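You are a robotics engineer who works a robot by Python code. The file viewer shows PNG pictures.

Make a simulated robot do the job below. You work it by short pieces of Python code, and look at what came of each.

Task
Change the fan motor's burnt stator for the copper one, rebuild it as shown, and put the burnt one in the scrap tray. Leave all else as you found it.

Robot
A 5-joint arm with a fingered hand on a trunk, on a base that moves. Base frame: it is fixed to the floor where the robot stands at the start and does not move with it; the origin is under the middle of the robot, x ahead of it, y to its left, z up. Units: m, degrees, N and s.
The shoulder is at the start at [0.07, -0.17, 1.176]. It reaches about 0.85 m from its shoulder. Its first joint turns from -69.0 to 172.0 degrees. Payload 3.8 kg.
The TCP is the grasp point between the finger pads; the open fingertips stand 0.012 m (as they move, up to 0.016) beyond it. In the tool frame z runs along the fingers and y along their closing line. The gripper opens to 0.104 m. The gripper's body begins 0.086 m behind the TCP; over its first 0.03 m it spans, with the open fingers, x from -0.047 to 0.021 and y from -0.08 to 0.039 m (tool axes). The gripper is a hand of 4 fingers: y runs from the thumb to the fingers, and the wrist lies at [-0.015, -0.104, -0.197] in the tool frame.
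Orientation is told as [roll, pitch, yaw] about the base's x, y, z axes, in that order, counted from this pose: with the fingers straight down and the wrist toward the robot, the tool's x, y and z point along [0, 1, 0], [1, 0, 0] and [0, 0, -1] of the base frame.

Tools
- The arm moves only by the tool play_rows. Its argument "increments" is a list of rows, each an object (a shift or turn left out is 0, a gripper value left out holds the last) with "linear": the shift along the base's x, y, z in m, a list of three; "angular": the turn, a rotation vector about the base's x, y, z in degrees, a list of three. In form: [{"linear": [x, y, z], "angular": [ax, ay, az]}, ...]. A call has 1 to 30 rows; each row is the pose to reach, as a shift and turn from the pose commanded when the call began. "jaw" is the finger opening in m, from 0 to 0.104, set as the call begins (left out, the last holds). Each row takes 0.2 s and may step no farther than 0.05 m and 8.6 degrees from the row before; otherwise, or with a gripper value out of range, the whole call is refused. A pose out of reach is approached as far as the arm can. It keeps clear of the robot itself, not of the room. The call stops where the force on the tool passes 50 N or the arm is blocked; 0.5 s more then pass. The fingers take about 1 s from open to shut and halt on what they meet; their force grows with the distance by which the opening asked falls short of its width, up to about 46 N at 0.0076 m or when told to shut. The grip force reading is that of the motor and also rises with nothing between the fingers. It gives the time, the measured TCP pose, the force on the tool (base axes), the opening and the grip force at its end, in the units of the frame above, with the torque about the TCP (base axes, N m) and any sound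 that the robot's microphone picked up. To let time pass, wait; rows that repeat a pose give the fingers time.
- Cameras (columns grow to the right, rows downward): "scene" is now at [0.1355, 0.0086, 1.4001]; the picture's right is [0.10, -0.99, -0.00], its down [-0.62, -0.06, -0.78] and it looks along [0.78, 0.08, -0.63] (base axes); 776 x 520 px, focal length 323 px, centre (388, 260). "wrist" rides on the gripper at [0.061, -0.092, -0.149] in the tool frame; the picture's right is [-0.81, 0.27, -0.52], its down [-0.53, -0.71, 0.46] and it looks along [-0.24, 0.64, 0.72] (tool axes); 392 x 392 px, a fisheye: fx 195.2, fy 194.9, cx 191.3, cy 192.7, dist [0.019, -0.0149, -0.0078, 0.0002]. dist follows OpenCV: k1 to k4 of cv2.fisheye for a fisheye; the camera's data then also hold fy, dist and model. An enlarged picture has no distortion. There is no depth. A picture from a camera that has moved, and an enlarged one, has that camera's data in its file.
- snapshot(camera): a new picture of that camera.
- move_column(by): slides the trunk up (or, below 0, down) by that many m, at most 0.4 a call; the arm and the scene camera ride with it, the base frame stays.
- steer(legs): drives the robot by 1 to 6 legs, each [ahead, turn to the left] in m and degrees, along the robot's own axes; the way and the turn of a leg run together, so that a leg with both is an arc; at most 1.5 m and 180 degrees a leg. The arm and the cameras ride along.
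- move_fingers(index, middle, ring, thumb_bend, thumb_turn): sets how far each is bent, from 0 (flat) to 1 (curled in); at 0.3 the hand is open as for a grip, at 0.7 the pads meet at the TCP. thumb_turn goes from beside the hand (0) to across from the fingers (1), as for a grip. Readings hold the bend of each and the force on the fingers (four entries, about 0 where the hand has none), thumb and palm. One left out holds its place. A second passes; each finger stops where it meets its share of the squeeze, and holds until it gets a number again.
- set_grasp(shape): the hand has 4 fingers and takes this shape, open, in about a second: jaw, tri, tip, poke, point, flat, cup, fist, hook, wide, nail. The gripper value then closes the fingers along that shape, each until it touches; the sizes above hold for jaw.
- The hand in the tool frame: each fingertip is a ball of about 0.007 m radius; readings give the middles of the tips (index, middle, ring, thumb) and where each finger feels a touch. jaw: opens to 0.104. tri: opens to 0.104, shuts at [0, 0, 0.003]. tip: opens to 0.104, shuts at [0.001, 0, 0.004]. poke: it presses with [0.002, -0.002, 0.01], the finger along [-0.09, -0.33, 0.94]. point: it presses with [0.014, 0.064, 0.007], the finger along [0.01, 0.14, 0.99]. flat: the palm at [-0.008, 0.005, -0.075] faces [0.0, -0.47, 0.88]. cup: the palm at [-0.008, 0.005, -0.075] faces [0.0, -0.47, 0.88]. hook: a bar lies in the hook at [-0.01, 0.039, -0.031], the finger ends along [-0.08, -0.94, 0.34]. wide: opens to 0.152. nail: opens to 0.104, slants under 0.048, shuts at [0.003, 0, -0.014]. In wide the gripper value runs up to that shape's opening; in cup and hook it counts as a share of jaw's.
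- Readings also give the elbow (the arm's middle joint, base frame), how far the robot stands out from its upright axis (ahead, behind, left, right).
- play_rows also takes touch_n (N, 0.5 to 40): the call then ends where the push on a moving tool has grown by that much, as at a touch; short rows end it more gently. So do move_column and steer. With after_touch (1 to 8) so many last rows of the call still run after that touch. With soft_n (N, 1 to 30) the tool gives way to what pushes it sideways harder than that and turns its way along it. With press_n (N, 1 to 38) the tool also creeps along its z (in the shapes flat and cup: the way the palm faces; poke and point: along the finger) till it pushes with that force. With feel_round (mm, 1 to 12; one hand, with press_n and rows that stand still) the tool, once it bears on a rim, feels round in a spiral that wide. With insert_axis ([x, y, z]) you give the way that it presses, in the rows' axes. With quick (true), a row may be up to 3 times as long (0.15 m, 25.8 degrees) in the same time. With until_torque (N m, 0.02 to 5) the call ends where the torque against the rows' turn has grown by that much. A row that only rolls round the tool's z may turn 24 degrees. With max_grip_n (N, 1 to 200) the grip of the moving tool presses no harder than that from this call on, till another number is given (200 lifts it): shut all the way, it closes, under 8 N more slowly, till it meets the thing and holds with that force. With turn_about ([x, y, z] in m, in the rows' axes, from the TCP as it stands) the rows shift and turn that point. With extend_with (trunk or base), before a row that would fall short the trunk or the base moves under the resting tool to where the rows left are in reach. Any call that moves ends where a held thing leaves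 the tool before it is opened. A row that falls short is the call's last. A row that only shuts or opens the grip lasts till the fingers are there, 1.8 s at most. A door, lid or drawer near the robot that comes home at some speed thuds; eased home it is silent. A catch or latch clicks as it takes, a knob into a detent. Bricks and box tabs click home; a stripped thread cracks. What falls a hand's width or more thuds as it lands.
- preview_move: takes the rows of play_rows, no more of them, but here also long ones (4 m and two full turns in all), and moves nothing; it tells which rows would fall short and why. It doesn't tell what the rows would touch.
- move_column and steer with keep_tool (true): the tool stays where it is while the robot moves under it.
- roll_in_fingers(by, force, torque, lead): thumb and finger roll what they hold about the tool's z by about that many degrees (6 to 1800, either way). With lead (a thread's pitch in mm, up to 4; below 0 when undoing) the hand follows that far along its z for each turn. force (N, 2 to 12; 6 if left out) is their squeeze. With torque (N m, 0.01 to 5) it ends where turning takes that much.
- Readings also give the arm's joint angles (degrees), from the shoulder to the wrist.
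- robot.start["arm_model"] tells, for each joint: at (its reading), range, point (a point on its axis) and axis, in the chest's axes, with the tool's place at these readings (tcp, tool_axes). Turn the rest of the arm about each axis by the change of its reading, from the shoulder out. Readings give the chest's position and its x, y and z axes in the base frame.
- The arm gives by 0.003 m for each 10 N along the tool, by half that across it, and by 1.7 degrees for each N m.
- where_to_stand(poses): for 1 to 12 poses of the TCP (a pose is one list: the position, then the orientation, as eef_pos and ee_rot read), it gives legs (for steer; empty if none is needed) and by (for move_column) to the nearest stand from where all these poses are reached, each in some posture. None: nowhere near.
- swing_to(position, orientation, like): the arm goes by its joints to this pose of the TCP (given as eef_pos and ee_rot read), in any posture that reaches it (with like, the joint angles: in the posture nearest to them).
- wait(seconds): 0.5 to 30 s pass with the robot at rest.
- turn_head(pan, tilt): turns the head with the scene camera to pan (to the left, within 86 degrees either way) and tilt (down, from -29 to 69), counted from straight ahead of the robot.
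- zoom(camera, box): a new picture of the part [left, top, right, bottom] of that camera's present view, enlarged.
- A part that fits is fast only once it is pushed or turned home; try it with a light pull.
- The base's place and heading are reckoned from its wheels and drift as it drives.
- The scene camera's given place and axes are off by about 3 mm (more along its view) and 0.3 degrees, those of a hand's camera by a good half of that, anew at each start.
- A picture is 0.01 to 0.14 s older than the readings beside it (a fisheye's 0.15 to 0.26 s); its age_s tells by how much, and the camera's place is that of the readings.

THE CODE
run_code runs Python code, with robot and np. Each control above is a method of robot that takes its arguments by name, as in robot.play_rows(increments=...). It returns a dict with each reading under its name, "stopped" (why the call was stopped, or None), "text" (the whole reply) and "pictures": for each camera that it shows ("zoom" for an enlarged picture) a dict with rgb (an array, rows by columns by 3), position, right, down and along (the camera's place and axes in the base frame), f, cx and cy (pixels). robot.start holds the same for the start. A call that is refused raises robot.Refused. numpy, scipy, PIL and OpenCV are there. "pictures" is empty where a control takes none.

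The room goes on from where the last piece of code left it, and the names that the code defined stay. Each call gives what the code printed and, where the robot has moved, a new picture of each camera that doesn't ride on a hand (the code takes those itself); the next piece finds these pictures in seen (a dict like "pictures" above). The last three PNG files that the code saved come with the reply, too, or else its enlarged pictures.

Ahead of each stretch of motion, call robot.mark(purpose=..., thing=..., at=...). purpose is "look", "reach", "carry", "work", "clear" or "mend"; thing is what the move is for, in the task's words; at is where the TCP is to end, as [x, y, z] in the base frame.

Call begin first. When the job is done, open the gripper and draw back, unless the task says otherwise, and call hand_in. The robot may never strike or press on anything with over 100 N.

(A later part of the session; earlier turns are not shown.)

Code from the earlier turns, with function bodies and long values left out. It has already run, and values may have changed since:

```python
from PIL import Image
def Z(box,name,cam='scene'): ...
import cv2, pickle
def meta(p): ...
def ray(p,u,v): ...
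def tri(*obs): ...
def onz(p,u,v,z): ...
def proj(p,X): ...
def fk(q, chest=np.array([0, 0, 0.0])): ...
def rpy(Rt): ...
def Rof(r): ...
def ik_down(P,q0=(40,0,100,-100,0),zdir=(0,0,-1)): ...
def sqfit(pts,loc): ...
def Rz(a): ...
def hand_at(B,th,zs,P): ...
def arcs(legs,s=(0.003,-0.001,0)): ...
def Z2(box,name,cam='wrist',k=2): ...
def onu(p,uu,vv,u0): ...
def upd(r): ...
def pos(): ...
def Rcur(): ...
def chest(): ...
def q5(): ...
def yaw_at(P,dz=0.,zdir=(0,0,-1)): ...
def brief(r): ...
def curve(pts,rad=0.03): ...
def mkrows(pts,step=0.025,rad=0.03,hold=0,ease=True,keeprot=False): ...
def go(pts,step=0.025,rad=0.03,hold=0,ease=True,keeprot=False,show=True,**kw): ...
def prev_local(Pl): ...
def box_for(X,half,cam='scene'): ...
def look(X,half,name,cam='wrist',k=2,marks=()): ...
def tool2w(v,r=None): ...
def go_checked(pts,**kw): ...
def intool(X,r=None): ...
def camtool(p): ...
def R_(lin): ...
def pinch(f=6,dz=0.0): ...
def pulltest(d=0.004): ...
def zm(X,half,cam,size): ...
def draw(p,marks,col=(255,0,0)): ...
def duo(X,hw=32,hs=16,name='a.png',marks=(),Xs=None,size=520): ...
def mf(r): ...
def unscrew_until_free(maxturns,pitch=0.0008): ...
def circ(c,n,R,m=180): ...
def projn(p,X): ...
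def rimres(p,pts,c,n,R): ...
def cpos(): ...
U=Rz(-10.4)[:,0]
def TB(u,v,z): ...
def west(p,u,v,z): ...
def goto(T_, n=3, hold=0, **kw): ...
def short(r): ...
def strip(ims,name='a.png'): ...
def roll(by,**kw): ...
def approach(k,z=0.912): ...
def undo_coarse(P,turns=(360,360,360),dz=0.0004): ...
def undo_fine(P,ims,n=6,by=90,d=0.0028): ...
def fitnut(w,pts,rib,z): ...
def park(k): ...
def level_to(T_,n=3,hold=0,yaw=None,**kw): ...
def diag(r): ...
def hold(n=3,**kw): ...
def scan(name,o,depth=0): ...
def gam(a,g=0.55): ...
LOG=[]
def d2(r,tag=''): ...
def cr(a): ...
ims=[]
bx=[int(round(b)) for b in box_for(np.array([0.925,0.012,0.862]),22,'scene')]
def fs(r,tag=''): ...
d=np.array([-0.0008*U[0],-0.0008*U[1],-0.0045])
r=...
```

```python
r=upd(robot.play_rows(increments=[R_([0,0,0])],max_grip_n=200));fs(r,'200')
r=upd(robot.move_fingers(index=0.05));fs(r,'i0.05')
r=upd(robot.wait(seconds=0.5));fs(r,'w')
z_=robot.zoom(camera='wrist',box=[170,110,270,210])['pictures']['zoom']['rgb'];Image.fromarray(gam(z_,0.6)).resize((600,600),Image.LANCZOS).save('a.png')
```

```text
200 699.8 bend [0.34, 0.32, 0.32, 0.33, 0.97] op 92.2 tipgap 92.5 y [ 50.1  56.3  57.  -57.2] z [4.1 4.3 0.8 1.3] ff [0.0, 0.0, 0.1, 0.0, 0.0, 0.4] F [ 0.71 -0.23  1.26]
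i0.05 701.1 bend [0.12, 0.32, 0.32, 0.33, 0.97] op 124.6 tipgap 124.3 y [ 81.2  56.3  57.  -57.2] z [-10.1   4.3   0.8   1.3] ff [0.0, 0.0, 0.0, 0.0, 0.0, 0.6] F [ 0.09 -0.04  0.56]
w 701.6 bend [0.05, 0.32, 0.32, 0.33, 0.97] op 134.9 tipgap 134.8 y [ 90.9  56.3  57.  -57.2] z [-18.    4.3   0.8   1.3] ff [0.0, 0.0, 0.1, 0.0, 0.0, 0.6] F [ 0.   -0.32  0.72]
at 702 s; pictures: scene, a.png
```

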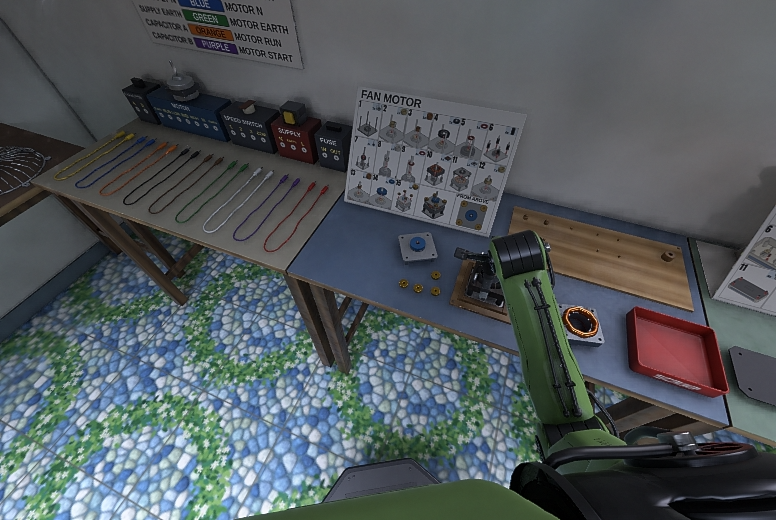

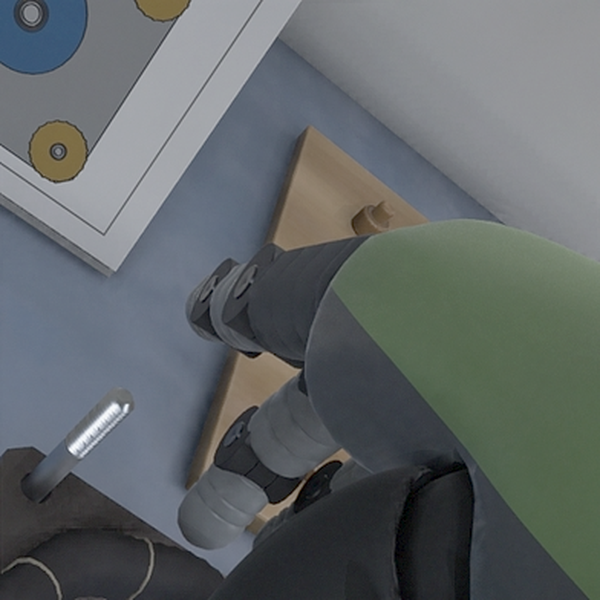

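```python
for b in (0.15,0.23,0.29,0.33):
    r=upd(robot.move_fingers(index=b));fs(r,'i%.2f'%b)
    if abs(r['bend'][0]-b)>0.015:
        r=upd(robot.wait(seconds=0.5));fs(r,' w')
        if abs(r['bend'][0]-b)>0.015: break
```

```text
i0.15 702.4 bend [0.15, 0.32, 0.32, 0.33, 0.97] op 122.2 tipgap 122.6 y [ 79.8  56.3  57.  -57.2] z [-7.3  4.3  0.8  1.3] ff [0.0, 0.0, 0.1, 0.0, 0.0, 0.5] F [ 0.12 -0.5   0.48]
i0.23 703.3 bend [0.23, 0.32, 0.32, 0.34, 0.97] op 110.6 tipgap 110.6 y [ 68.1  56.3  57.  -57.2] z [-2.   4.3  0.8  1.3] ff [0.0, 0.0, 0.0, 0.0, 0.1, 0.7] F [0.1  0.07 0.71]
i0.29 704.2 bend [0.29, 0.32, 0.32, 0.33, 0.97] op 103.8 tipgap 104.1 y [ 61.7  56.3  57.  -57.2] z [1.6 4.3 0.8 1.3] ff [0.1, 0.1, 0.1, 0.0, 0.1, 0.6] F [0.1  0.01 0.68]
i0.33 705.1 bend [0.32, 0.32, 0.32, 0.33, 0.97] op 97.4 tipgap 96.8 y [ 54.3  56.3  57.  -57.2] z [4.2 4.3 0.8 1.3] ff [0.0, 0.0, 0.1, 0.0, 0.0, 0.6] F [ 0.11 -0.34  0.64]
at 705 s; pictures: scene
```

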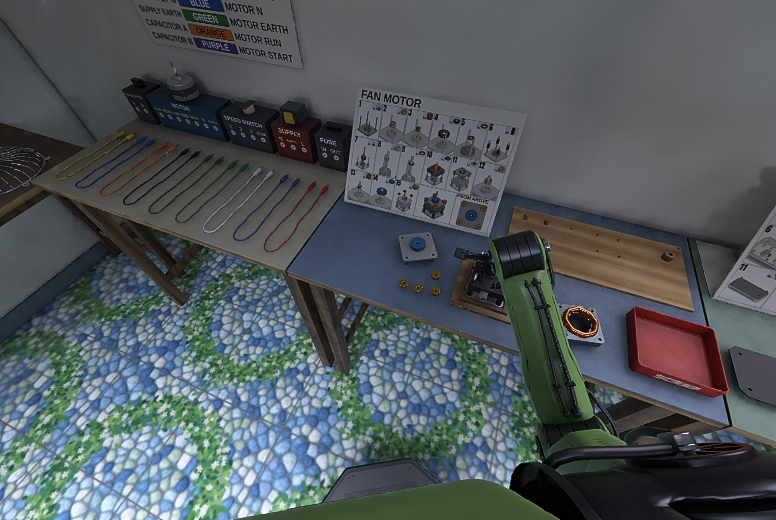

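```python
def ixpic(sz=420):
    z_=robot.zoom(camera='wrist',box=[180,140,250,210])['pictures']['zoom']['rgb'];return np.array(Image.fromarray(gam(z_,0.6)).resize((sz,sz),Image.LANCZOS))
ims=[ixpic()]
robot.mark(purpose='reach',thing='burnt stator',at=[float(x) for x in pos()])
for b in (0.36,0.39):
    r=upd(robot.move_fingers(index=b,middle=b,ring=b,thumb_bend=b));fs(r,'a%.2f'%b)
r=upd(robot.wait(seconds=0.5));d2(r,'w');ims.append(ixpic())
Image.fromarray(np.hstack(ims)).save('a.png')
```

```text
a0.36 706.0 bend [0.32, 0.36, 0.36, 0.37, 0.97] op 92.9 tipgap 92.0 y [ 54.3  51.3  52.  -52.5] z [ 4.2  4.  -0.6  3.4] ff [0.0, 0.0, 0.0, 0.0, 0.1, 0.6] F [-0.01 -0.22  0.6 ]
a0.39 706.9 bend [0.33, 0.39, 0.39, 0.4, 0.98] op 87.8 tipgap 88.5 y [ 53.7  47.4  48.1 -49.7] z [ 4.   4.3 -0.3  2.7] ff [0.0, 0.1, 0.0, 0.0, 0.2, 0.5] F [-0.04 -0.11  0.52]
w t707.4 uvz -0.1 4.9 857.5 F [0.1 0.1 0.6] op 88.0 gf 0.7 ff [0.0, 0.1, 0.0, 0.1, 0.1, 0.7] b [0.33, 0.39, 0.39, 0.4, 0.98] 
      tips (5.9 53.7 4.0) (-11.3 47.4 4.3) (-26.8 48.1 -0.3) (0.5 -49.7 2.7)  touch-tip - - - -
at 707 s; pictures: scene, a.png
```

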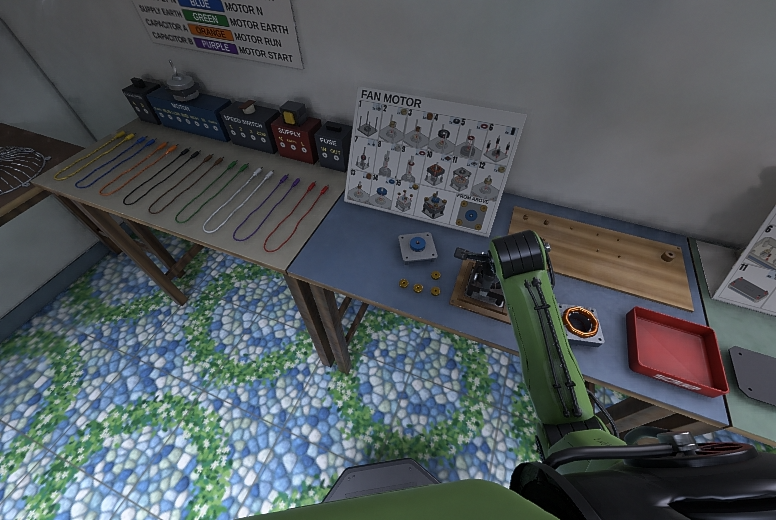

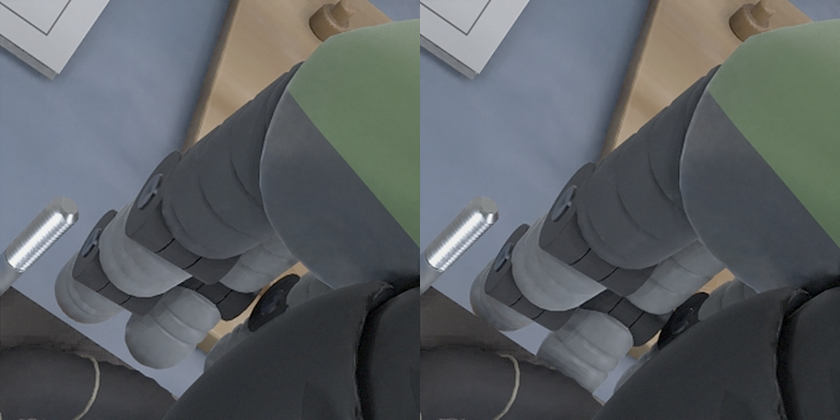

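```python
r=upd(robot.move_fingers(middle=0.42,ring=0.41,thumb_bend=0.42));d2(r,'a42')
for i in range(3):
    r=upd(robot.wait(seconds=0.5));d2(r,'w');print(r['force'])
```

```text
a42 t708.6 uvz 0.1 5.0 858.0 F [0.4 0.  1.6] op 86.2 gf 0.3 ff [0.0, 0.0, 0.0, 0.0, 0.2, 0.4] b [0.33, 0.4, 0.4, 0.4, 0.97] 
      tips (5.9 53.7 4.0) (-10.7 46.4 4.3) (-27.3 45.2 -0.1) (2.2 -47.3 3.7)  touch-tip - - - -
w t709.1 uvz -0.2 4.7 857.5 F [0.5 0.1 0.9] op 84.8 gf 0.2 ff [0.0, 0.0, 0.1, 0.0, 0.2, 0.5] b [0.33, 0.41, 0.41, 0.41, 0.97] 
      tips (5.9 53.7 4.0) (-11.4 45.3 3.8) (-27.3 45.2 -0.1) (2.9 -45.3 3.6)  touch-tip - - - -
[0.4, 0.0, 0.6]
w t709.6 uvz -0.2 5.1 858.2 F [-0.2  0.   2. ] op 84.1 gf 0.1 ff [0.1, 0.0, 0.0, 0.0, 0.0, 0.0] b [0.33, 0.41, 0.4, 0.43, 0.98] 
      tips (5.9 53.7 4.0) (-11.4 45.3 3.8) (-27.3 45.2 -0.1) (3.0 -45.4 2.7)  touch-tip - - - -
[0.9, -0.5, 2.5]
w t710.3 uvz -0.2 4.9 856.9 F [ 0.5 -0.2  0.8] op 85.0 gf 1.0 ff [0.0, 0.8, 0.3, 0.0, 0.9, 0.6] b [0.33, 0.41, 0.41, 0.42, 0.98] 
      tips (5.9 53.7 4.0) (-11.4 45.3 3.8) (-27.3 45.2 -0.1) (1.7 -45.7 3.7)  touch-tip - (0.4 -3.5 0.1) (0.5 -5.5 -0.4) (0.7 4.4 -0.8)
[0.0, -0.1, 1.0]
at 710 s; pictures: scene
```

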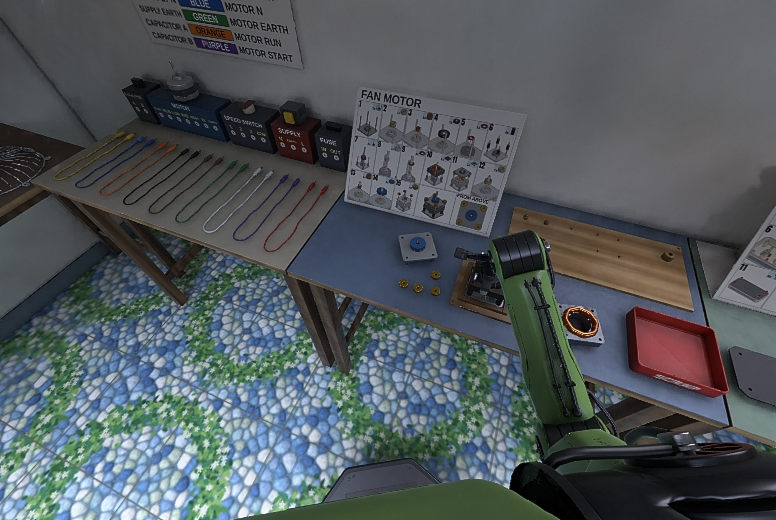

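```python
T=TB(0.0005,0.0065,0.885)
robot.mark(purpose='mend',thing='burnt stator',at=[float(x) for x in T])
r=upd(robot.play_rows(increments=[R_([0,0,0])],jaw=0.088));fs(r,'ease')
r=goto(T,n=4,hold=0);d2(r,'up')
r=upd(robot.play_rows(increments=[R_([0,0,0])]*2,jaw=0.05));fs(r,'flex')
Image.fromarray(ixpic(600)).save('a.png')
```

```text
ease 711.6 bend [0.36, 0.36, 0.36, 0.38, 0.98] op 87.7 tipgap 85.3 y [ 48.6  51.2  50.9 -51.5] z [ 5.8  4.1 -0.5  2.8] ff [0.0, 0.0, 0.0, 0.0, 0.0, 0.6] F [ 0.38 -0.25  0.71]
up t712.9 uvz 0.1 6.3 886.1 F [ 0.  -0.5  0.2] op 85.1 gf 0.0 ff [0.0, 0.0, 0.0, 0.0, 0.1, 0.1] b [0.37, 0.36, 0.36, 0.38, 0.98] 
      tips (6.4 51.4 3.6) (-10.9 51.2 4.1) (-26.9 50.9 -0.5) (0.2 -51.5 2.8)  touch-tip - - - -
flex 714.1 bend [0.51, 0.5, 0.5, 0.5, 1.0] op 51.0 tipgap 50.7 y [ 31.9  33.4  32.5 -33.4] z [3.8 3.4 1.1 2.7] ff [0.1, 0.0, 0.0, 0.0, 0.1, 0.0] F [-0.13  0.   -0.08]
at 714 s; pictures: scene, a.png
```

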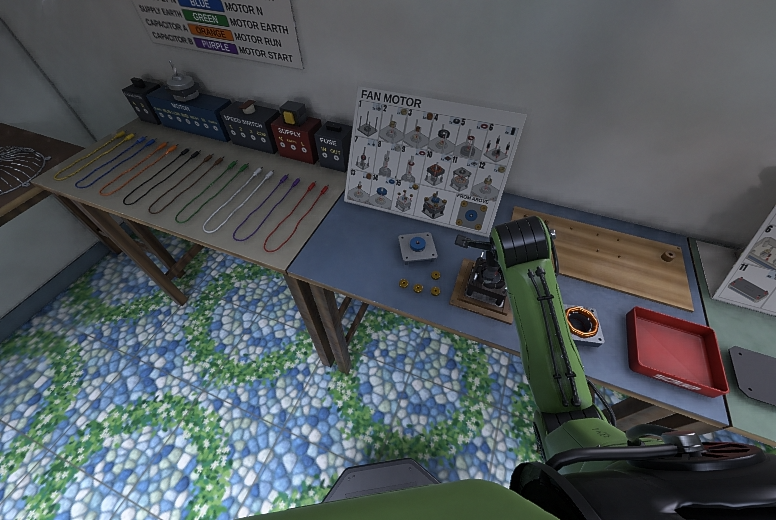

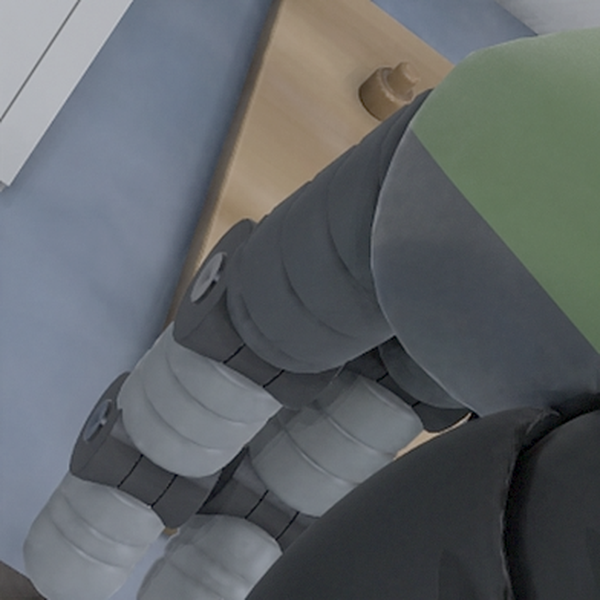

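```python
r=upd(robot.play_rows(increments=[R_([0,0,0])]*2,jaw=0.084));fs(r,'open')
ims=[ixpic()]
T=TB(0.0015,0.0055,0.8592)
robot.mark(purpose='reach',thing='burnt stator',at=[float(x) for x in T])
r=goto(T,n=4,hold=2,touch_n=4);d2(r,'down');ims.append(ixpic())
Image.fromarray(np.hstack(ims)).save('a.png')
```

```text
open 715.1 bend [0.38, 0.38, 0.37, 0.38, 0.98] op 84.2 tipgap 84.6 y [ 48.9  49.1  50.  -50.5] z [3.9 4.4 1.2 2.8] ff [0.0, 0.0, 0.0, 0.1, 0.0, 0.1] F [-0.04  0.02 -0.22]
down t716.7 uvz 0.8 6.3 859.4 F [-0.  0. -0.] op 84.3 gf 0.0 ff [0.1, 0.1, 0.1, 0.0, 0.0, 0.1] b [0.38, 0.38, 0.37, 0.38, 0.98] 
      tips (5.4 48.9 3.9) (-10.9 49.1 4.4) (-26.3 50.0 1.2) (-0.1 -50.5 2.8)  touch-tip - - - -
at 717 s; pictures: scene, a.png
```

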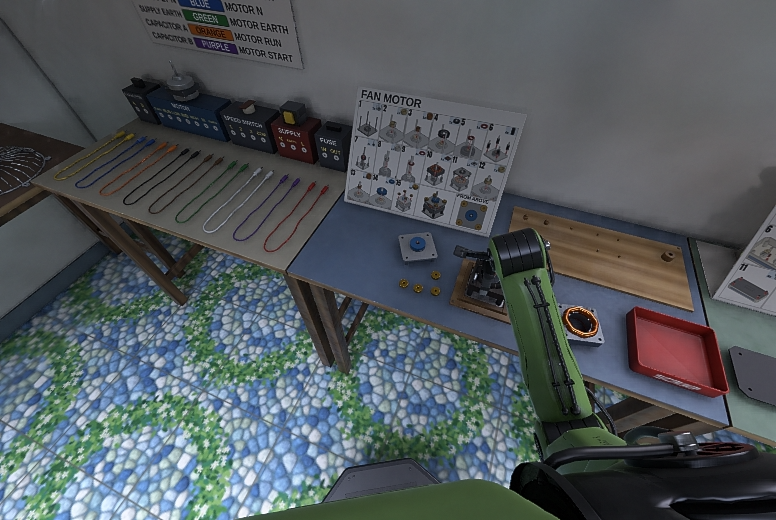

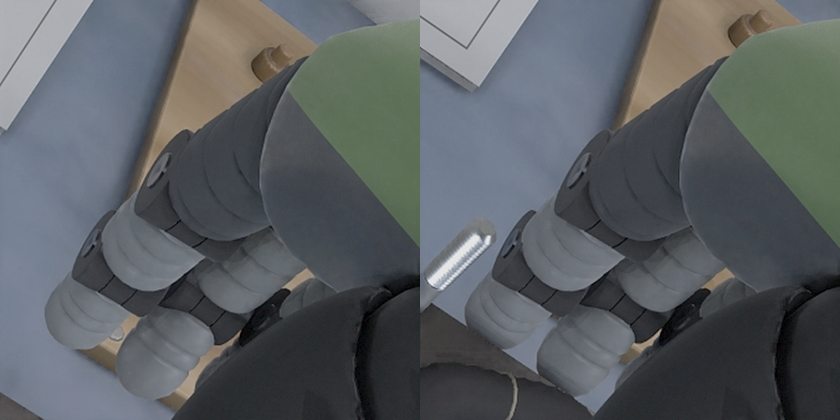

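```python
r=upd(robot.play_rows(increments=[R_([0,0,0])]*2,jaw=0.079));d2(r,'j79')
for i in range(3):
    r=upd(robot.wait(seconds=0.5));d2(r,'w');print(r['force'])
Image.fromarray(ixpic(600)).save('a.png')
```

```text
j79 t717.8 uvz 1.4 5.6 861.4 F [-0.8  0.1  0.4] op 76.6 gf 3.1 ff [0.2, 0.1, 0.0, 0.0, 2.0, 0.1] b [0.41, 0.41, 0.42, 0.41, 0.99] 
      tips (6.3 44.3 3.3) (-10.7 44.6 4.3) (-27.1 44.9 0.1) (0.6 -44.5 3.1)  touch-tip - - - (0.0 2.7 -0.2)
w t718.4 uvz 1.5 8.1 866.6 F [-0.   0.1 11.4] op 78.3 gf 2.0 ff [0.0, 0.0, 0.0, 0.0, 0.0, 0.1] b [0.4, 0.4, 0.4, 0.4, 0.99] 
      tips (5.8 44.3 3.8) (-11.2 46.4 4.8) (-26.8 45.9 0.9) (-0.1 -45.1 3.9)  touch-tip - - - -
[0.3, 0.2, 7.8]
w t719.1 uvz 1.1 5.3 860.8 F [0.4 0.1 3.2] op 76.8 gf 1.0 ff [0.2, 0.1, 0.1, 0.1, 0.3, 0.0] b [0.4, 0.4, 0.4, 0.42, 0.99] 
      tips (6.4 45.9 4.5) (-11.5 47.6 3.8) (-26.9 47.1 -0.3) (-0.3 -46.2 3.2)  touch-tip - - - (0.1 5.7 0.0)
[0.7, -0.2, 0.6]
w t719.6 uvz 0.7 7.1 865.5 F [1.  0.2 3.6] op 76.9 gf 1.0 ff [0.1, 0.1, 0.1, 0.0, 0.1, 0.0] b [0.41, 0.4, 0.42, 0.4, 0.99] 
      tips (6.0 45.0 4.0) (-11.0 45.3 3.8) (-26.7 44.1 0.7) (-0.3 -46.2 3.2)  touch-tip - - - -
[-0.4, -0.7, 7.3]
at 720 s; pictures: scene, a.png
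```

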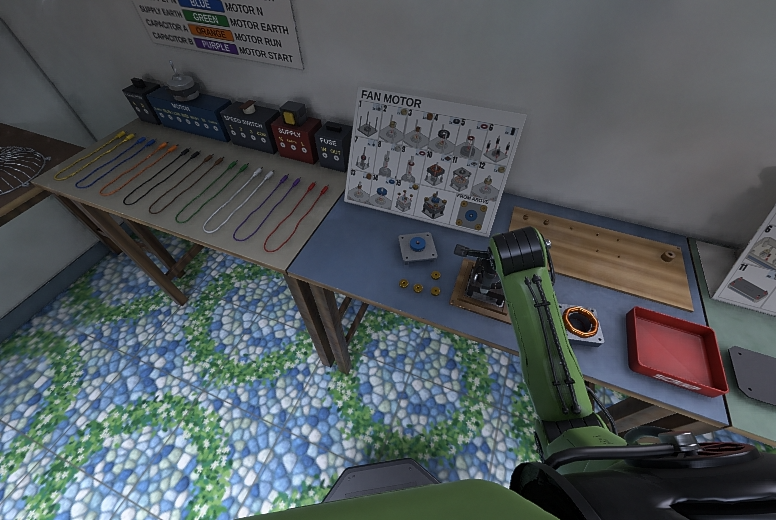

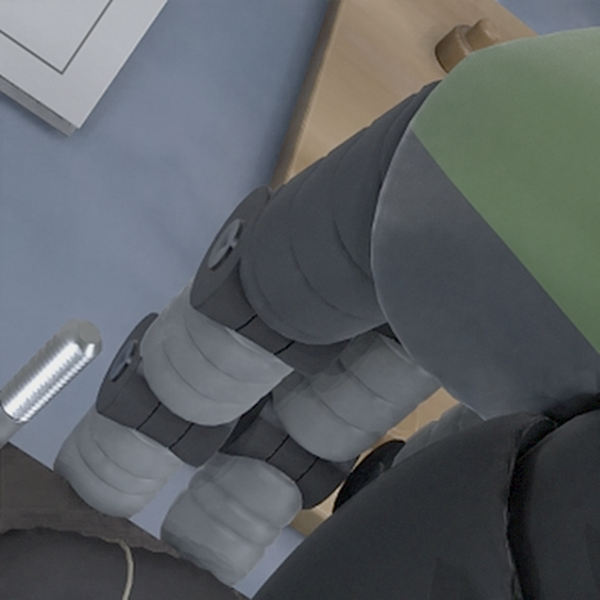

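```python
ims=[]
bx=[int(round(b)) for b in box_for(np.array([0.935,0.0,0.862]),24,'scene')]
def sp_(): return robot.zoom(camera='scene',box=bx)['pictures']['zoom']['rgb'][:,128:648]
for i in range(5):
    if i: r=upd(robot.wait(seconds=0.5));d2(r,'w%d'%i);print(r['force'],r['wrist_torque'])
    ims.append(sp_())
r=upd(robot.play_rows(increments=[R_([0,0,0])]*2,jaw=0.085));d2(r,'ease')
ims.append(sp_())
Image.fromarray(gam(np.vstack([np.hstack(ims[:3]),np.hstack(ims[3:])]),0.6)).save('a.png')
IMS=ims
```

```text
w1 t720.1 uvz -0.3 5.9 860.1 F [-0.2 -0.1  1.9] op 74.7 gf 4.4 ff [2.0, 1.0, 0.6, 0.0, 3.6, 0.0] b [0.41, 0.4, 0.4, 0.42, 0.99] 
      tips (6.0 45.0 4.0) (-11.0 45.3 3.8) (-26.7 46.2 -0.3) (-0.2 -43.5 2.4)  touch-tip (-0.6 -4.4 0.6) (0.0 -3.9 0.6) (-0.2 -4.5 2.9) (0.2 2.6 0.7)
[-0.8, 0.2, -0.3] [0.0, 0.01, 0.05]
w2 t720.6 uvz 0.5 8.0 867.2 F [-0.  -0.3 10. ] op 73.4 gf 2.1 ff [0.0, 0.0, 0.0, 0.0, 0.1, 0.1] b [0.42, 0.42, 0.41, 0.43, 0.99] 
      tips (6.0 44.1 4.2) (-11.2 43.9 4.4) (-27.4 44.5 -0.1) (-0.1 -43.1 2.7)  touch-tip - - - -
[-1.1, -0.1, 15.6] [0.17, 0.47, -0.03]
w3 t721.6 uvz -0.2 6.5 860.0 F [-0.2  0.3  3.4] op 78.6 gf 7.4 ff [0.1, 0.1, 0.1, 0.0, 0.2, 0.0] b [0.4, 0.4, 0.4, 0.4, 0.99] 
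      tips (5.4 45.4 4.2) (-11.3 47.3 4.3) (-27.1 47.0 0.3) (0.2 -46.9 3.0)  touch-tip - - - -
[-0.3, 0.2, -0.5] [-0.01, -0.08, 0.05]
w4 t722.1 uvz 0.7 5.8 860.7 F [-0.3  0.5  1. ] op 80.4 gf 3.8 ff [0.0, 0.1, 0.0, 0.1, 0.1, 0.0] b [0.4, 0.4, 0.4, 0.39, 0.99] 
      tips (5.9 46.1 5.2) (-10.5 46.0 4.1) (-27.0 46.2 0.1) (-0.4 -45.6 3.3)  touch-tip - - - -
[-0.7, 0.6, 0.3] [-0.01, -0.05, 0.02]
ease t723.0 uvz 0.6 5.5 860.5 F [-0.   0.1  0.5] op 84.5 gf 0.1 ff [0.0, 0.0, 0.1, 0.0, 0.0, 0.1] b [0.37, 0.37, 0.38, 0.38, 0.98] 
      tips (6.1 48.9 3.9) (-10.6 50.1 4.3) (-27.4 50.6 0.5) (0.0 -50.8 3.8)  touch-tip - - - -
at 723 s; pictures: scene, a.png
```

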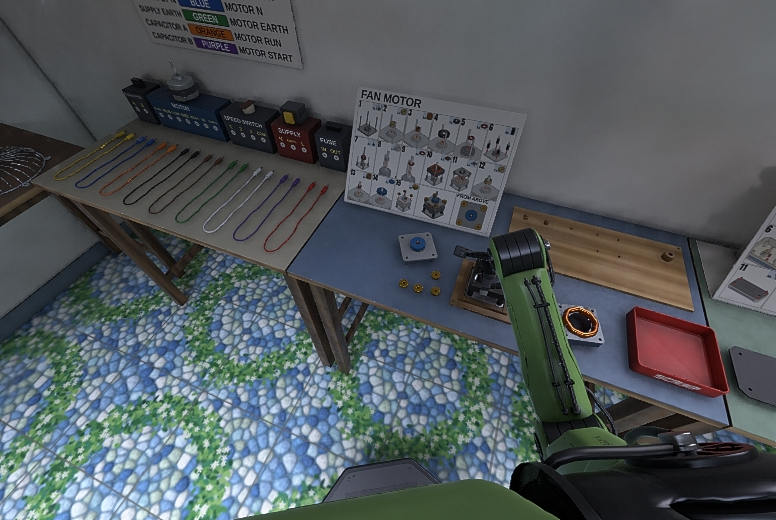

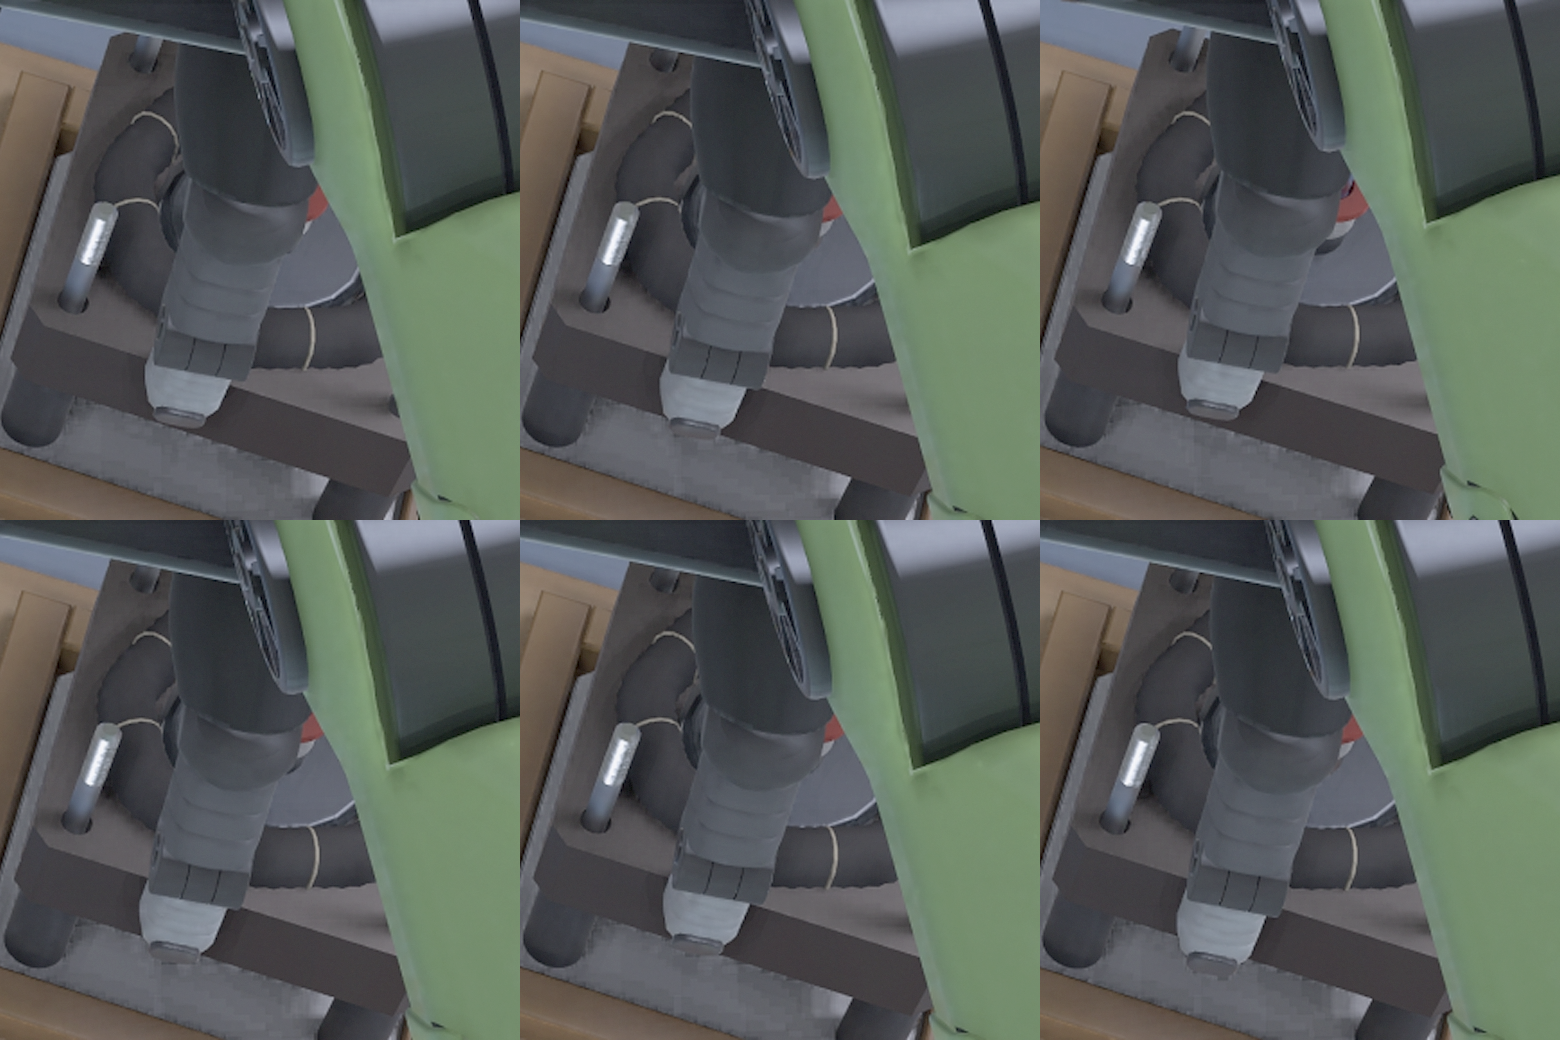

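```python
T=TB(0.0035,0.0055,0.850)
robot.mark(purpose='reach',thing='burnt stator',at=[float(x) for x in T])
p0=cpos();d=T-p0
rows=[R_(d*np.array([a,a,b])) for a,b in((0.4,0.1),(0.9,0.3),(1,0.55),(1,0.8),(1,1),(1,1),(1,1))]
r=upd(robot.play_rows(increments=rows,jaw=0.089,touch_n=6));d2(r,'down');print(r['wrist_torque'])
w,s=duo(np.array([0.948,-0.002,0.86]),60,30,size=700)
Image.fromarray(gam(np.array(Image.open('a.png')),0.6)).save('a.png')
```

```text
down t724.6 uvz 3.4 5.7 850.3 F [-0.2 -0.4  2.3] op 88.6 gf 0.0 ff [0.1, 0.0, 0.1, 0.0, 0.0, 2.9] b [0.36, 0.36, 0.36, 0.36, 0.98] 
      tips (5.8 50.4 3.7) (-11.3 50.5 4.0) (-28.1 51.7 0.4) (0.1 -52.9 2.4)  touch-tip - - - -
[0.06, 0.04, 0.03]
at 725 s; pictures: scene, a.png
```

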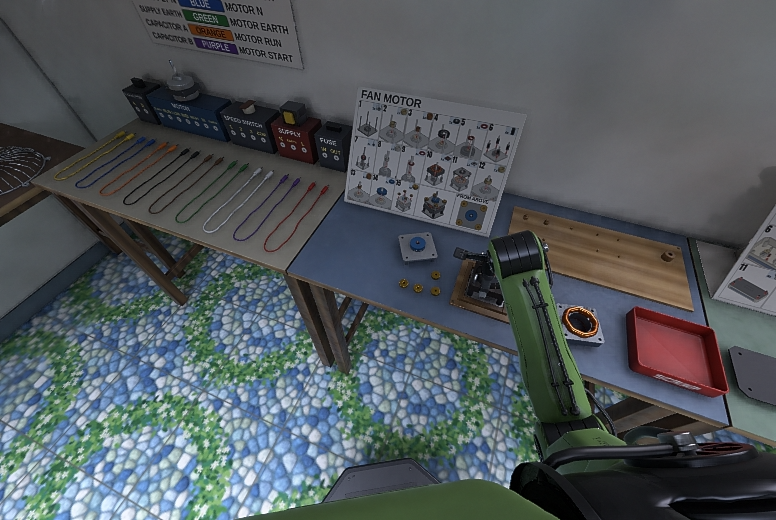

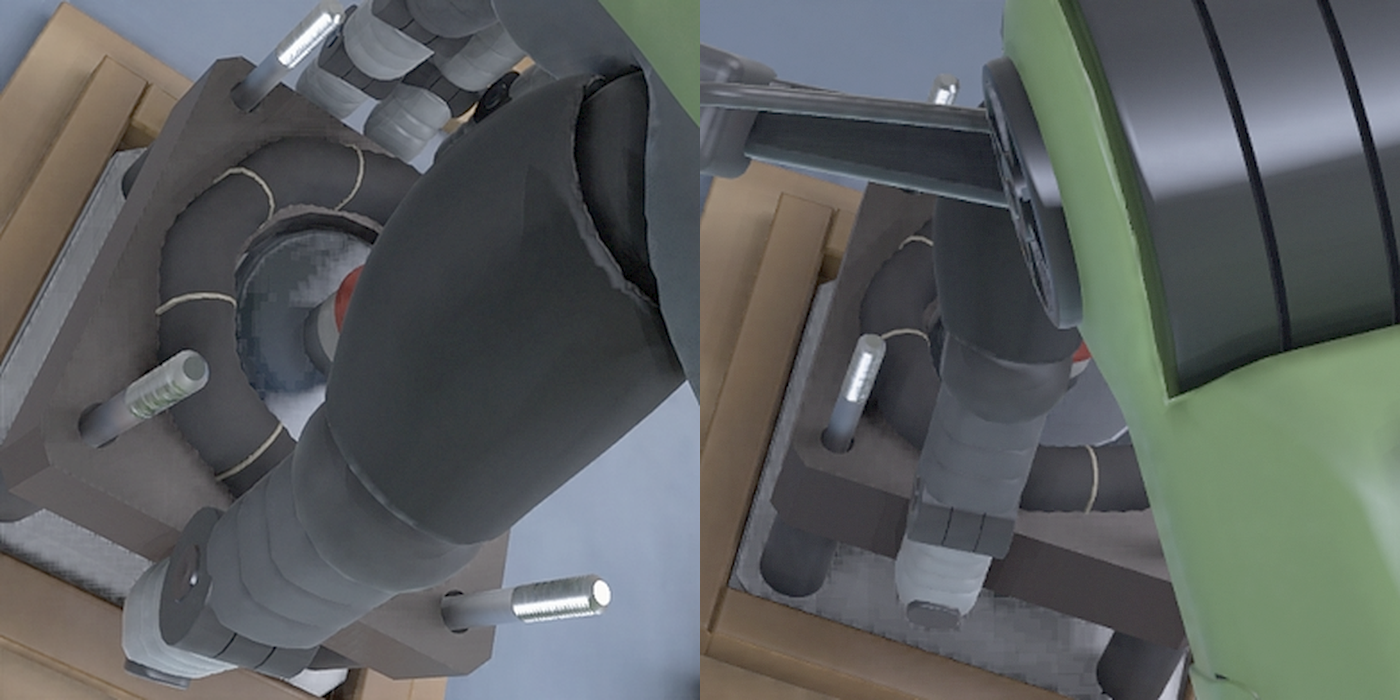

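```python
p0=cpos()
robot.mark(purpose='carry',thing='burnt stator',at=[float(p0[0]),float(p0[1]),float(p0[2]+0.015)])
dy=yaw_at(p0+[0,0,0.015])[0][2]-yaw_at(p0)[0][2];print(dy)
rows=[R_([0,0,0])]+[{'linear':[0,0,0.015*t],'angular':[0,0,float(dy*t)]} for t in (0.15,0.4,0.7,1,1)]
r=upd(robot.play_rows(increments=rows,jaw=0.0,max_grip_n=18));d2(r,'lift');print(r['force'],r['wrist_torque'],r['ee_rot'])
r=upd(robot.wait(seconds=0.5));d2(r,'w');print(r['force'],r['wrist_torque'])
w,s=duo(np.array([0.948,-0.002,0.865]),60,30,size=700)
Image.fromarray(gam(np.array(Image.open('a.png')),0.6)).save('a.png')
```

```text
-0.7955714172109385
lift t726.7 uvz 4.1 4.9 862.0 F [ 1.3  0.  -5.2] op 72.2 gf 17.9 ff [10.3, 5.9, 3.4, 0.0, 17.0, 0.1] b [0.46, 0.46, 0.49, 0.39, 0.99] 
      tips (6.3 37.5 3.5) (-11.0 38.6 4.9) (-26.6 35.8 -0.4) (1.7 -48.4 2.7)  touch-tip (-0.1 -0.9 -0.2) (-0.3 -2.4 -0.3) (-1.3 0.5 5.4) (-0.9 2.4 0.0)
[1.3, 0.0, -5.2] [-0.04, -0.07, 0.05] [0.0, -0.1, -11.1]
w t727.2 uvz 4.4 4.9 862.0 F [ 1.  -0.4 -4.7] op 71.8 gf 18.3 ff [10.7, 5.6, 3.9, 0.0, 17.7, 0.0] b [0.47, 0.46, 0.49, 0.39, 0.99] 
      tips (6.4 37.0 4.2) (-12.2 37.5 3.7) (-26.8 34.9 -0.1) (1.2 -49.3 2.5)  touch-tip (-1.0 -1.2 -0.3) (0.9 -2.0 0.6) (-1.7 -0.1 5.3) (-0.2 3.3 0.8)
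[0.8, -0.3, -5.0] [-0.06, -0.03, 0.05]
at 727 s; pictures: scene, a.png
```

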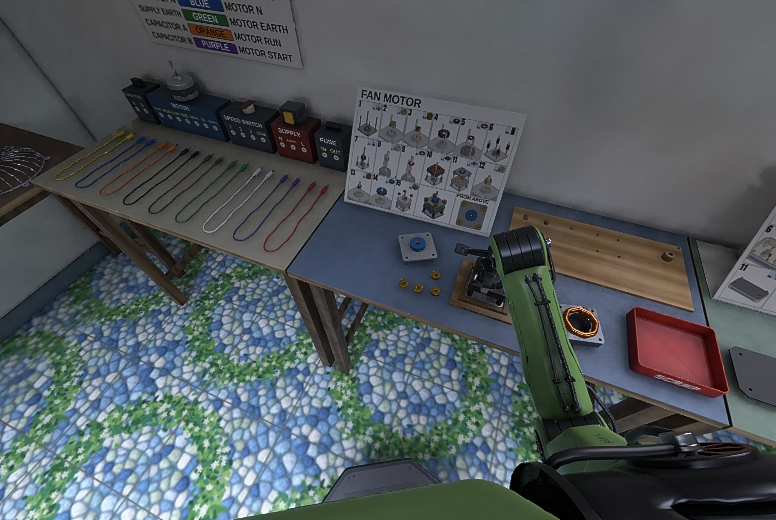

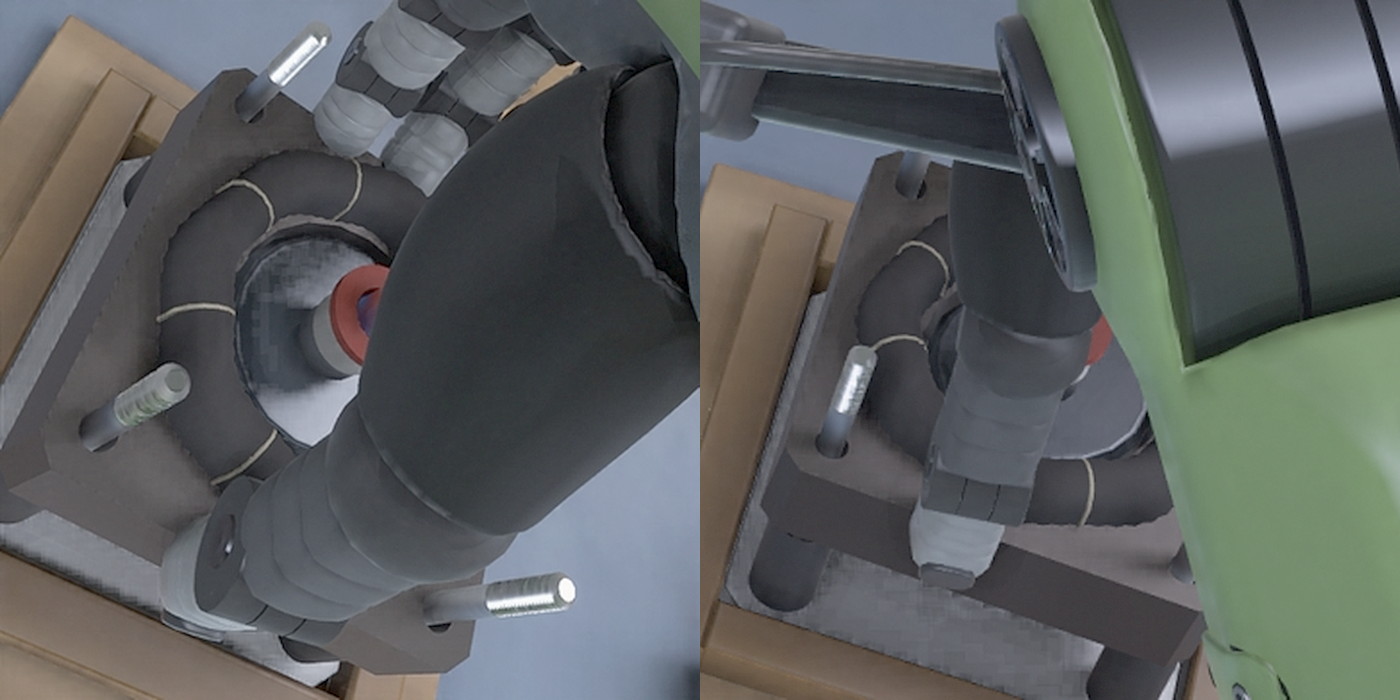

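```python
bxw=[int(round(b)) for b in box_for(np.array([0.925,0.025,0.862]),30,'wrist')]
bxs=[int(round(b)) for b in box_for(np.array([0.922,0.025,0.858]),14,'scene')]
def pair():
    a=robot.zoom(camera='wrist',box=bxw)['pictures']['zoom'];b=robot.zoom(camera='scene',box=bxs)['pictures']['zoom']
    return np.array(Image.fromarray(a['rgb']).resize((520,520),Image.LANCZOS)),b['rgb'][:,128:648]
A0,B0=pair()
r=upd(robot.wait(seconds=4));d2(r,'w');print(r['force'],r['wrist_torque'])
A1,B1=pair()
Image.fromarray(gam(np.vstack([np.hstack([A0,B0]),np.hstack([A1,B1])]),0.55)).save('a.png')
def shift(a,b,box):
    x0,y0,x1,y1=box
    g=lambda i:cv2.cvtColor(i[y0:y1,x0:x1],cv2.COLOR_RGB2GRAY).astype(np.float32)
    return cv2.phaseCorrelate(g(a),g(b),cv2.createHanningWindow((x1-x0,y1-y0),cv2.CV_32F))
print(shift(A0,A1,(0,100,330,430)),shift(B0,B1,(60,150,330,420)))
```

```text
w t731.2 uvz 4.5 4.8 861.9 F [ 0.7 -0.  -5. ] op 71.9 gf 17.7 ff [10.7, 5.6, 4.9, 0.1, 16.8, 0.0] b [0.47, 0.46, 0.49, 0.39, 0.98] 
      tips (6.4 37.0 4.2) (-12.2 37.5 3.7) (-26.8 34.9 -0.1) (1.2 -49.3 2.5)  touch-tip (-0.2 -1.0 -0.2) (1.4 -3.2 0.4) (-2.3 -0.4 4.8) (-1.4 2.6 0.4)
[0.8, -0.7, -4.7] [-0.09, -0.06, 0.06]
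((0.03648665573913945, -0.11760559635325762), 0.8974762488000186) ((-0.1849988163083367, 0.12355863117741706), 0.9989717493462792)
at 731 s; pictures: scene, a.png
```

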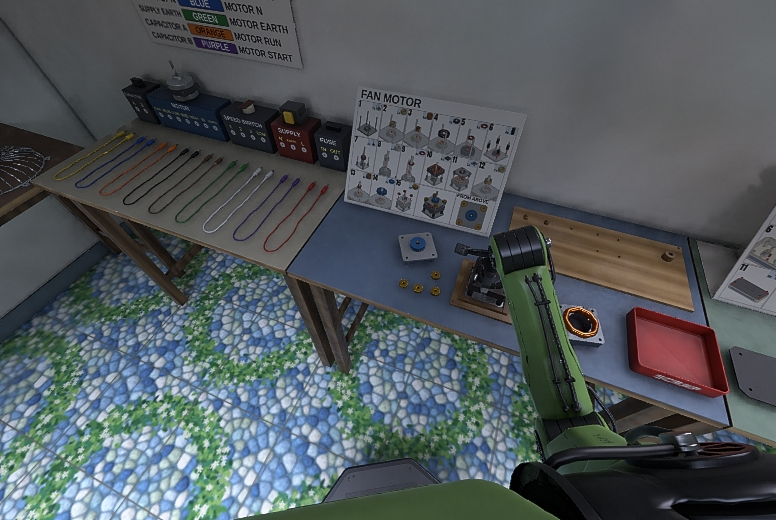

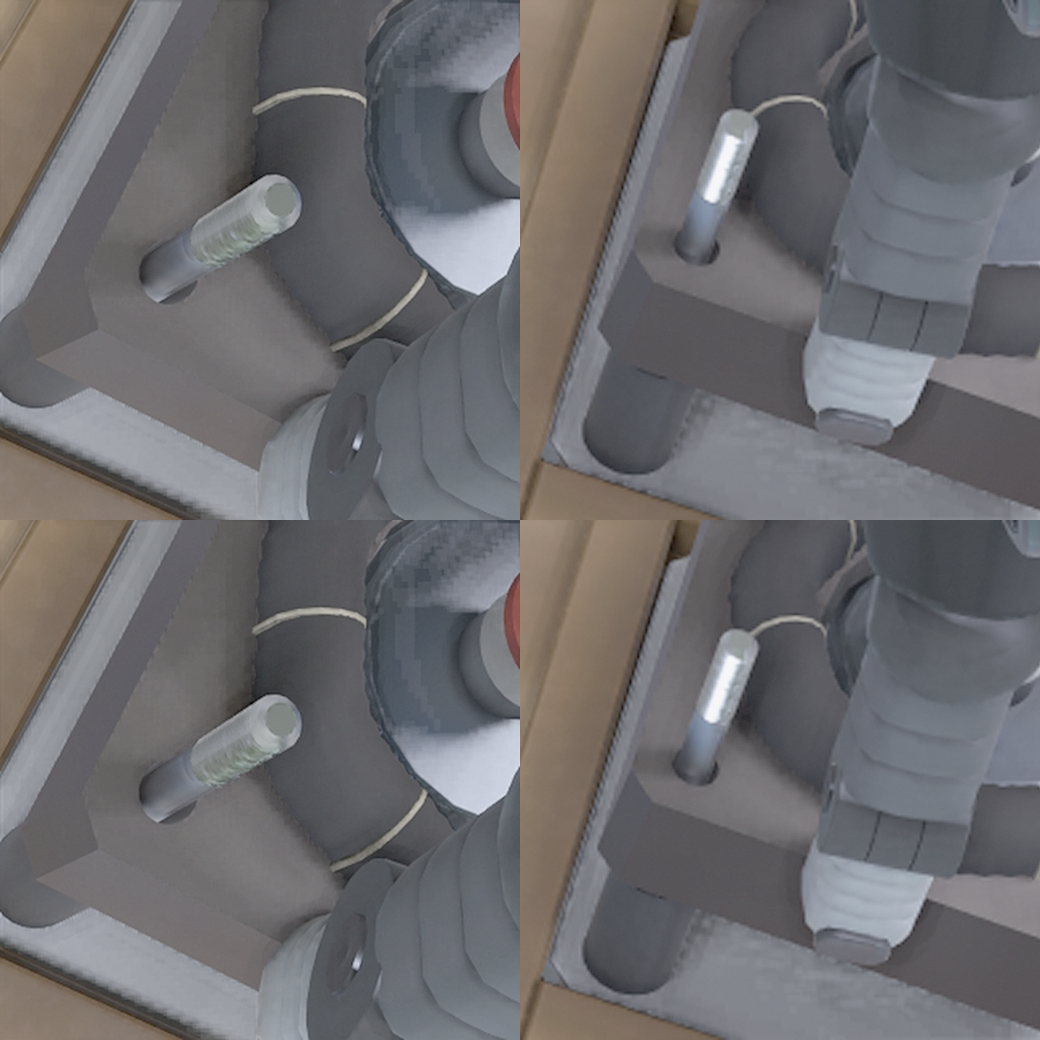

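```python
p0=cpos()
robot.mark(purpose='carry',thing='burnt stator',at=[float(p0[0]),float(p0[1]),float(p0[2]+0.122)])
r=upd(robot.move_column(by=0.122,touch_n=7));d2(r,'col');print(r['force'],r['wrist_torque'],r['ee_rot'],r['chest position'],r.get('sound'))
r=upd(robot.wait(seconds=0.5));d2(r,'w');print(r['force'],r['wrist_torque'])
w,s=duo(pos()+[0,0,-0.02],75,50,size=700)
Image.fromarray(gam(np.array(Image.open('a.png')),0.6)).save('a.png')
```

```text
col t734.7 uvz 3.6 5.7 899.3 F [0.5 0.4 0.5] op 23.6 gf 0.0 ff [0.0, 0.0, 0.0, 0.1, 0.1, 0.1] b [0.63, 0.6, 0.57, 0.61, 1.0] the held thing left the tool; the commanded pose is now the measured one
      tips (5.9 17.3 3.7) (-10.7 19.9 4.7) (-26.7 25.0 0.1) (0.0 -19.1 2.7)  touch-tip - - - -
[0.5, 0.4, 0.5] [-0.01, 0.02, -0.02] [0.2, -0.3, -11.0] [0.378, 0.1091, 1.2695] None
w t735.6 uvz 3.7 5.6 899.2 F [-0.   0.1  0. ] op 0.0 gf 0.9 ff [0.1, 0.6, 0.0, 0.0, 0.7, 0.1] b [0.7, 0.7, 0.68, 0.69, 1.0] 
      tips (5.7 3.6 4.2) (-11.1 6.9 4.1) (-27.2 10.2 0.3) (-0.4 -8.6 2.2)  touch-tip - (1.1 -6.6 -0.6) - (-2.6 4.9 0.8)
[0.4, 1.2, -0.6] [0.02, -0.01, 0.01]
at 736 s; pictures: scene, a.png
```

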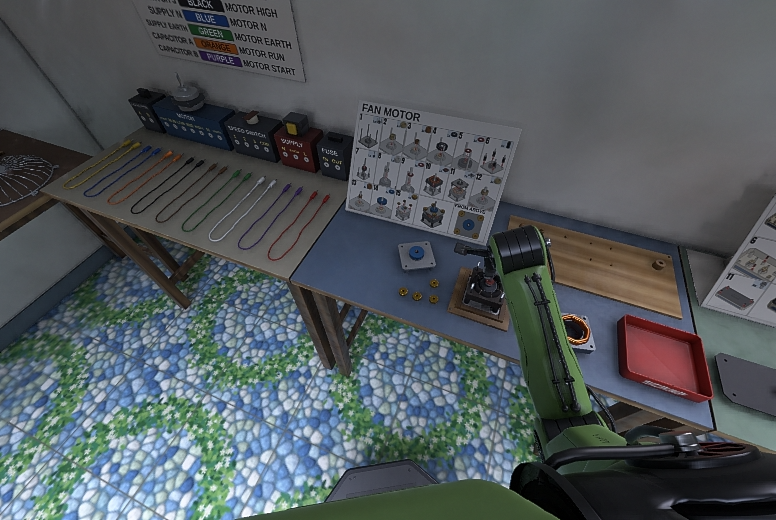

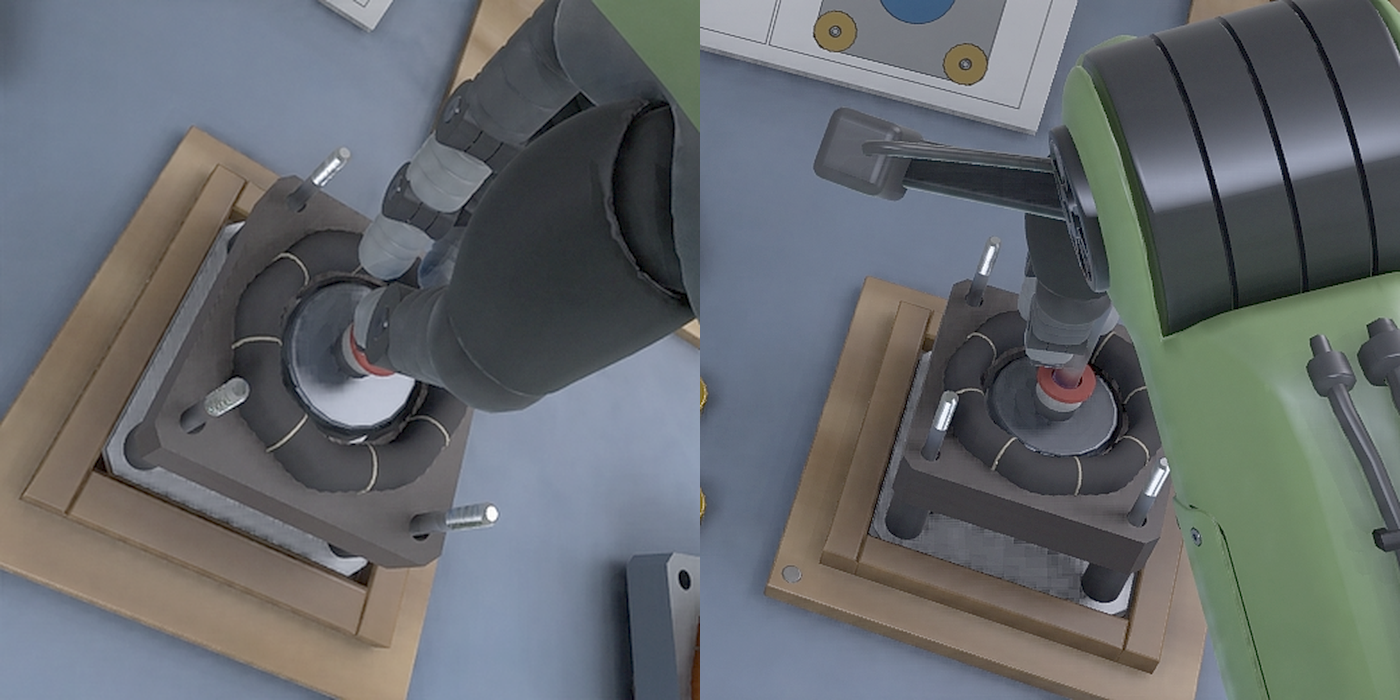

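```python
robot.mark(purpose='mend',thing='burnt stator',at=[float(x) for x in pos()])
r=upd(robot.play_rows(increments=[R_([0,0,0])]*2,jaw=0.088));d2(r,'open')
z1=robot.zoom(camera='scene',box=[345,100,530,235])['pictures']['zoom']['rgb']
Image.fromarray(z1).resize((z1.shape[1]*2,z1.shape[0]*2),Image.LANCZOS).save('b.png')
w,s=duo(np.array([0.948,-0.002,0.86]),42,24,size=760)
Image.fromarray(gam(np.array(Image.open('a.png')),0.6)).save('a.png')
```

```text
open t737.4 uvz 3.8 5.6 899.3 F [-0.   0.3  0.3] op 86.6 gf 0.0 ff [0.1, 0.1, 0.0, 0.1, 0.0, 0.0] b [0.36, 0.36, 0.36, 0.37, 0.98] 
      tips (6.0 50.6 4.0) (-12.0 50.3 3.0) (-27.9 52.6 0.7) (0.4 -50.9 3.3)  touch-tip - - - -
at 737 s; pictures: scene, b.png, a.png
```

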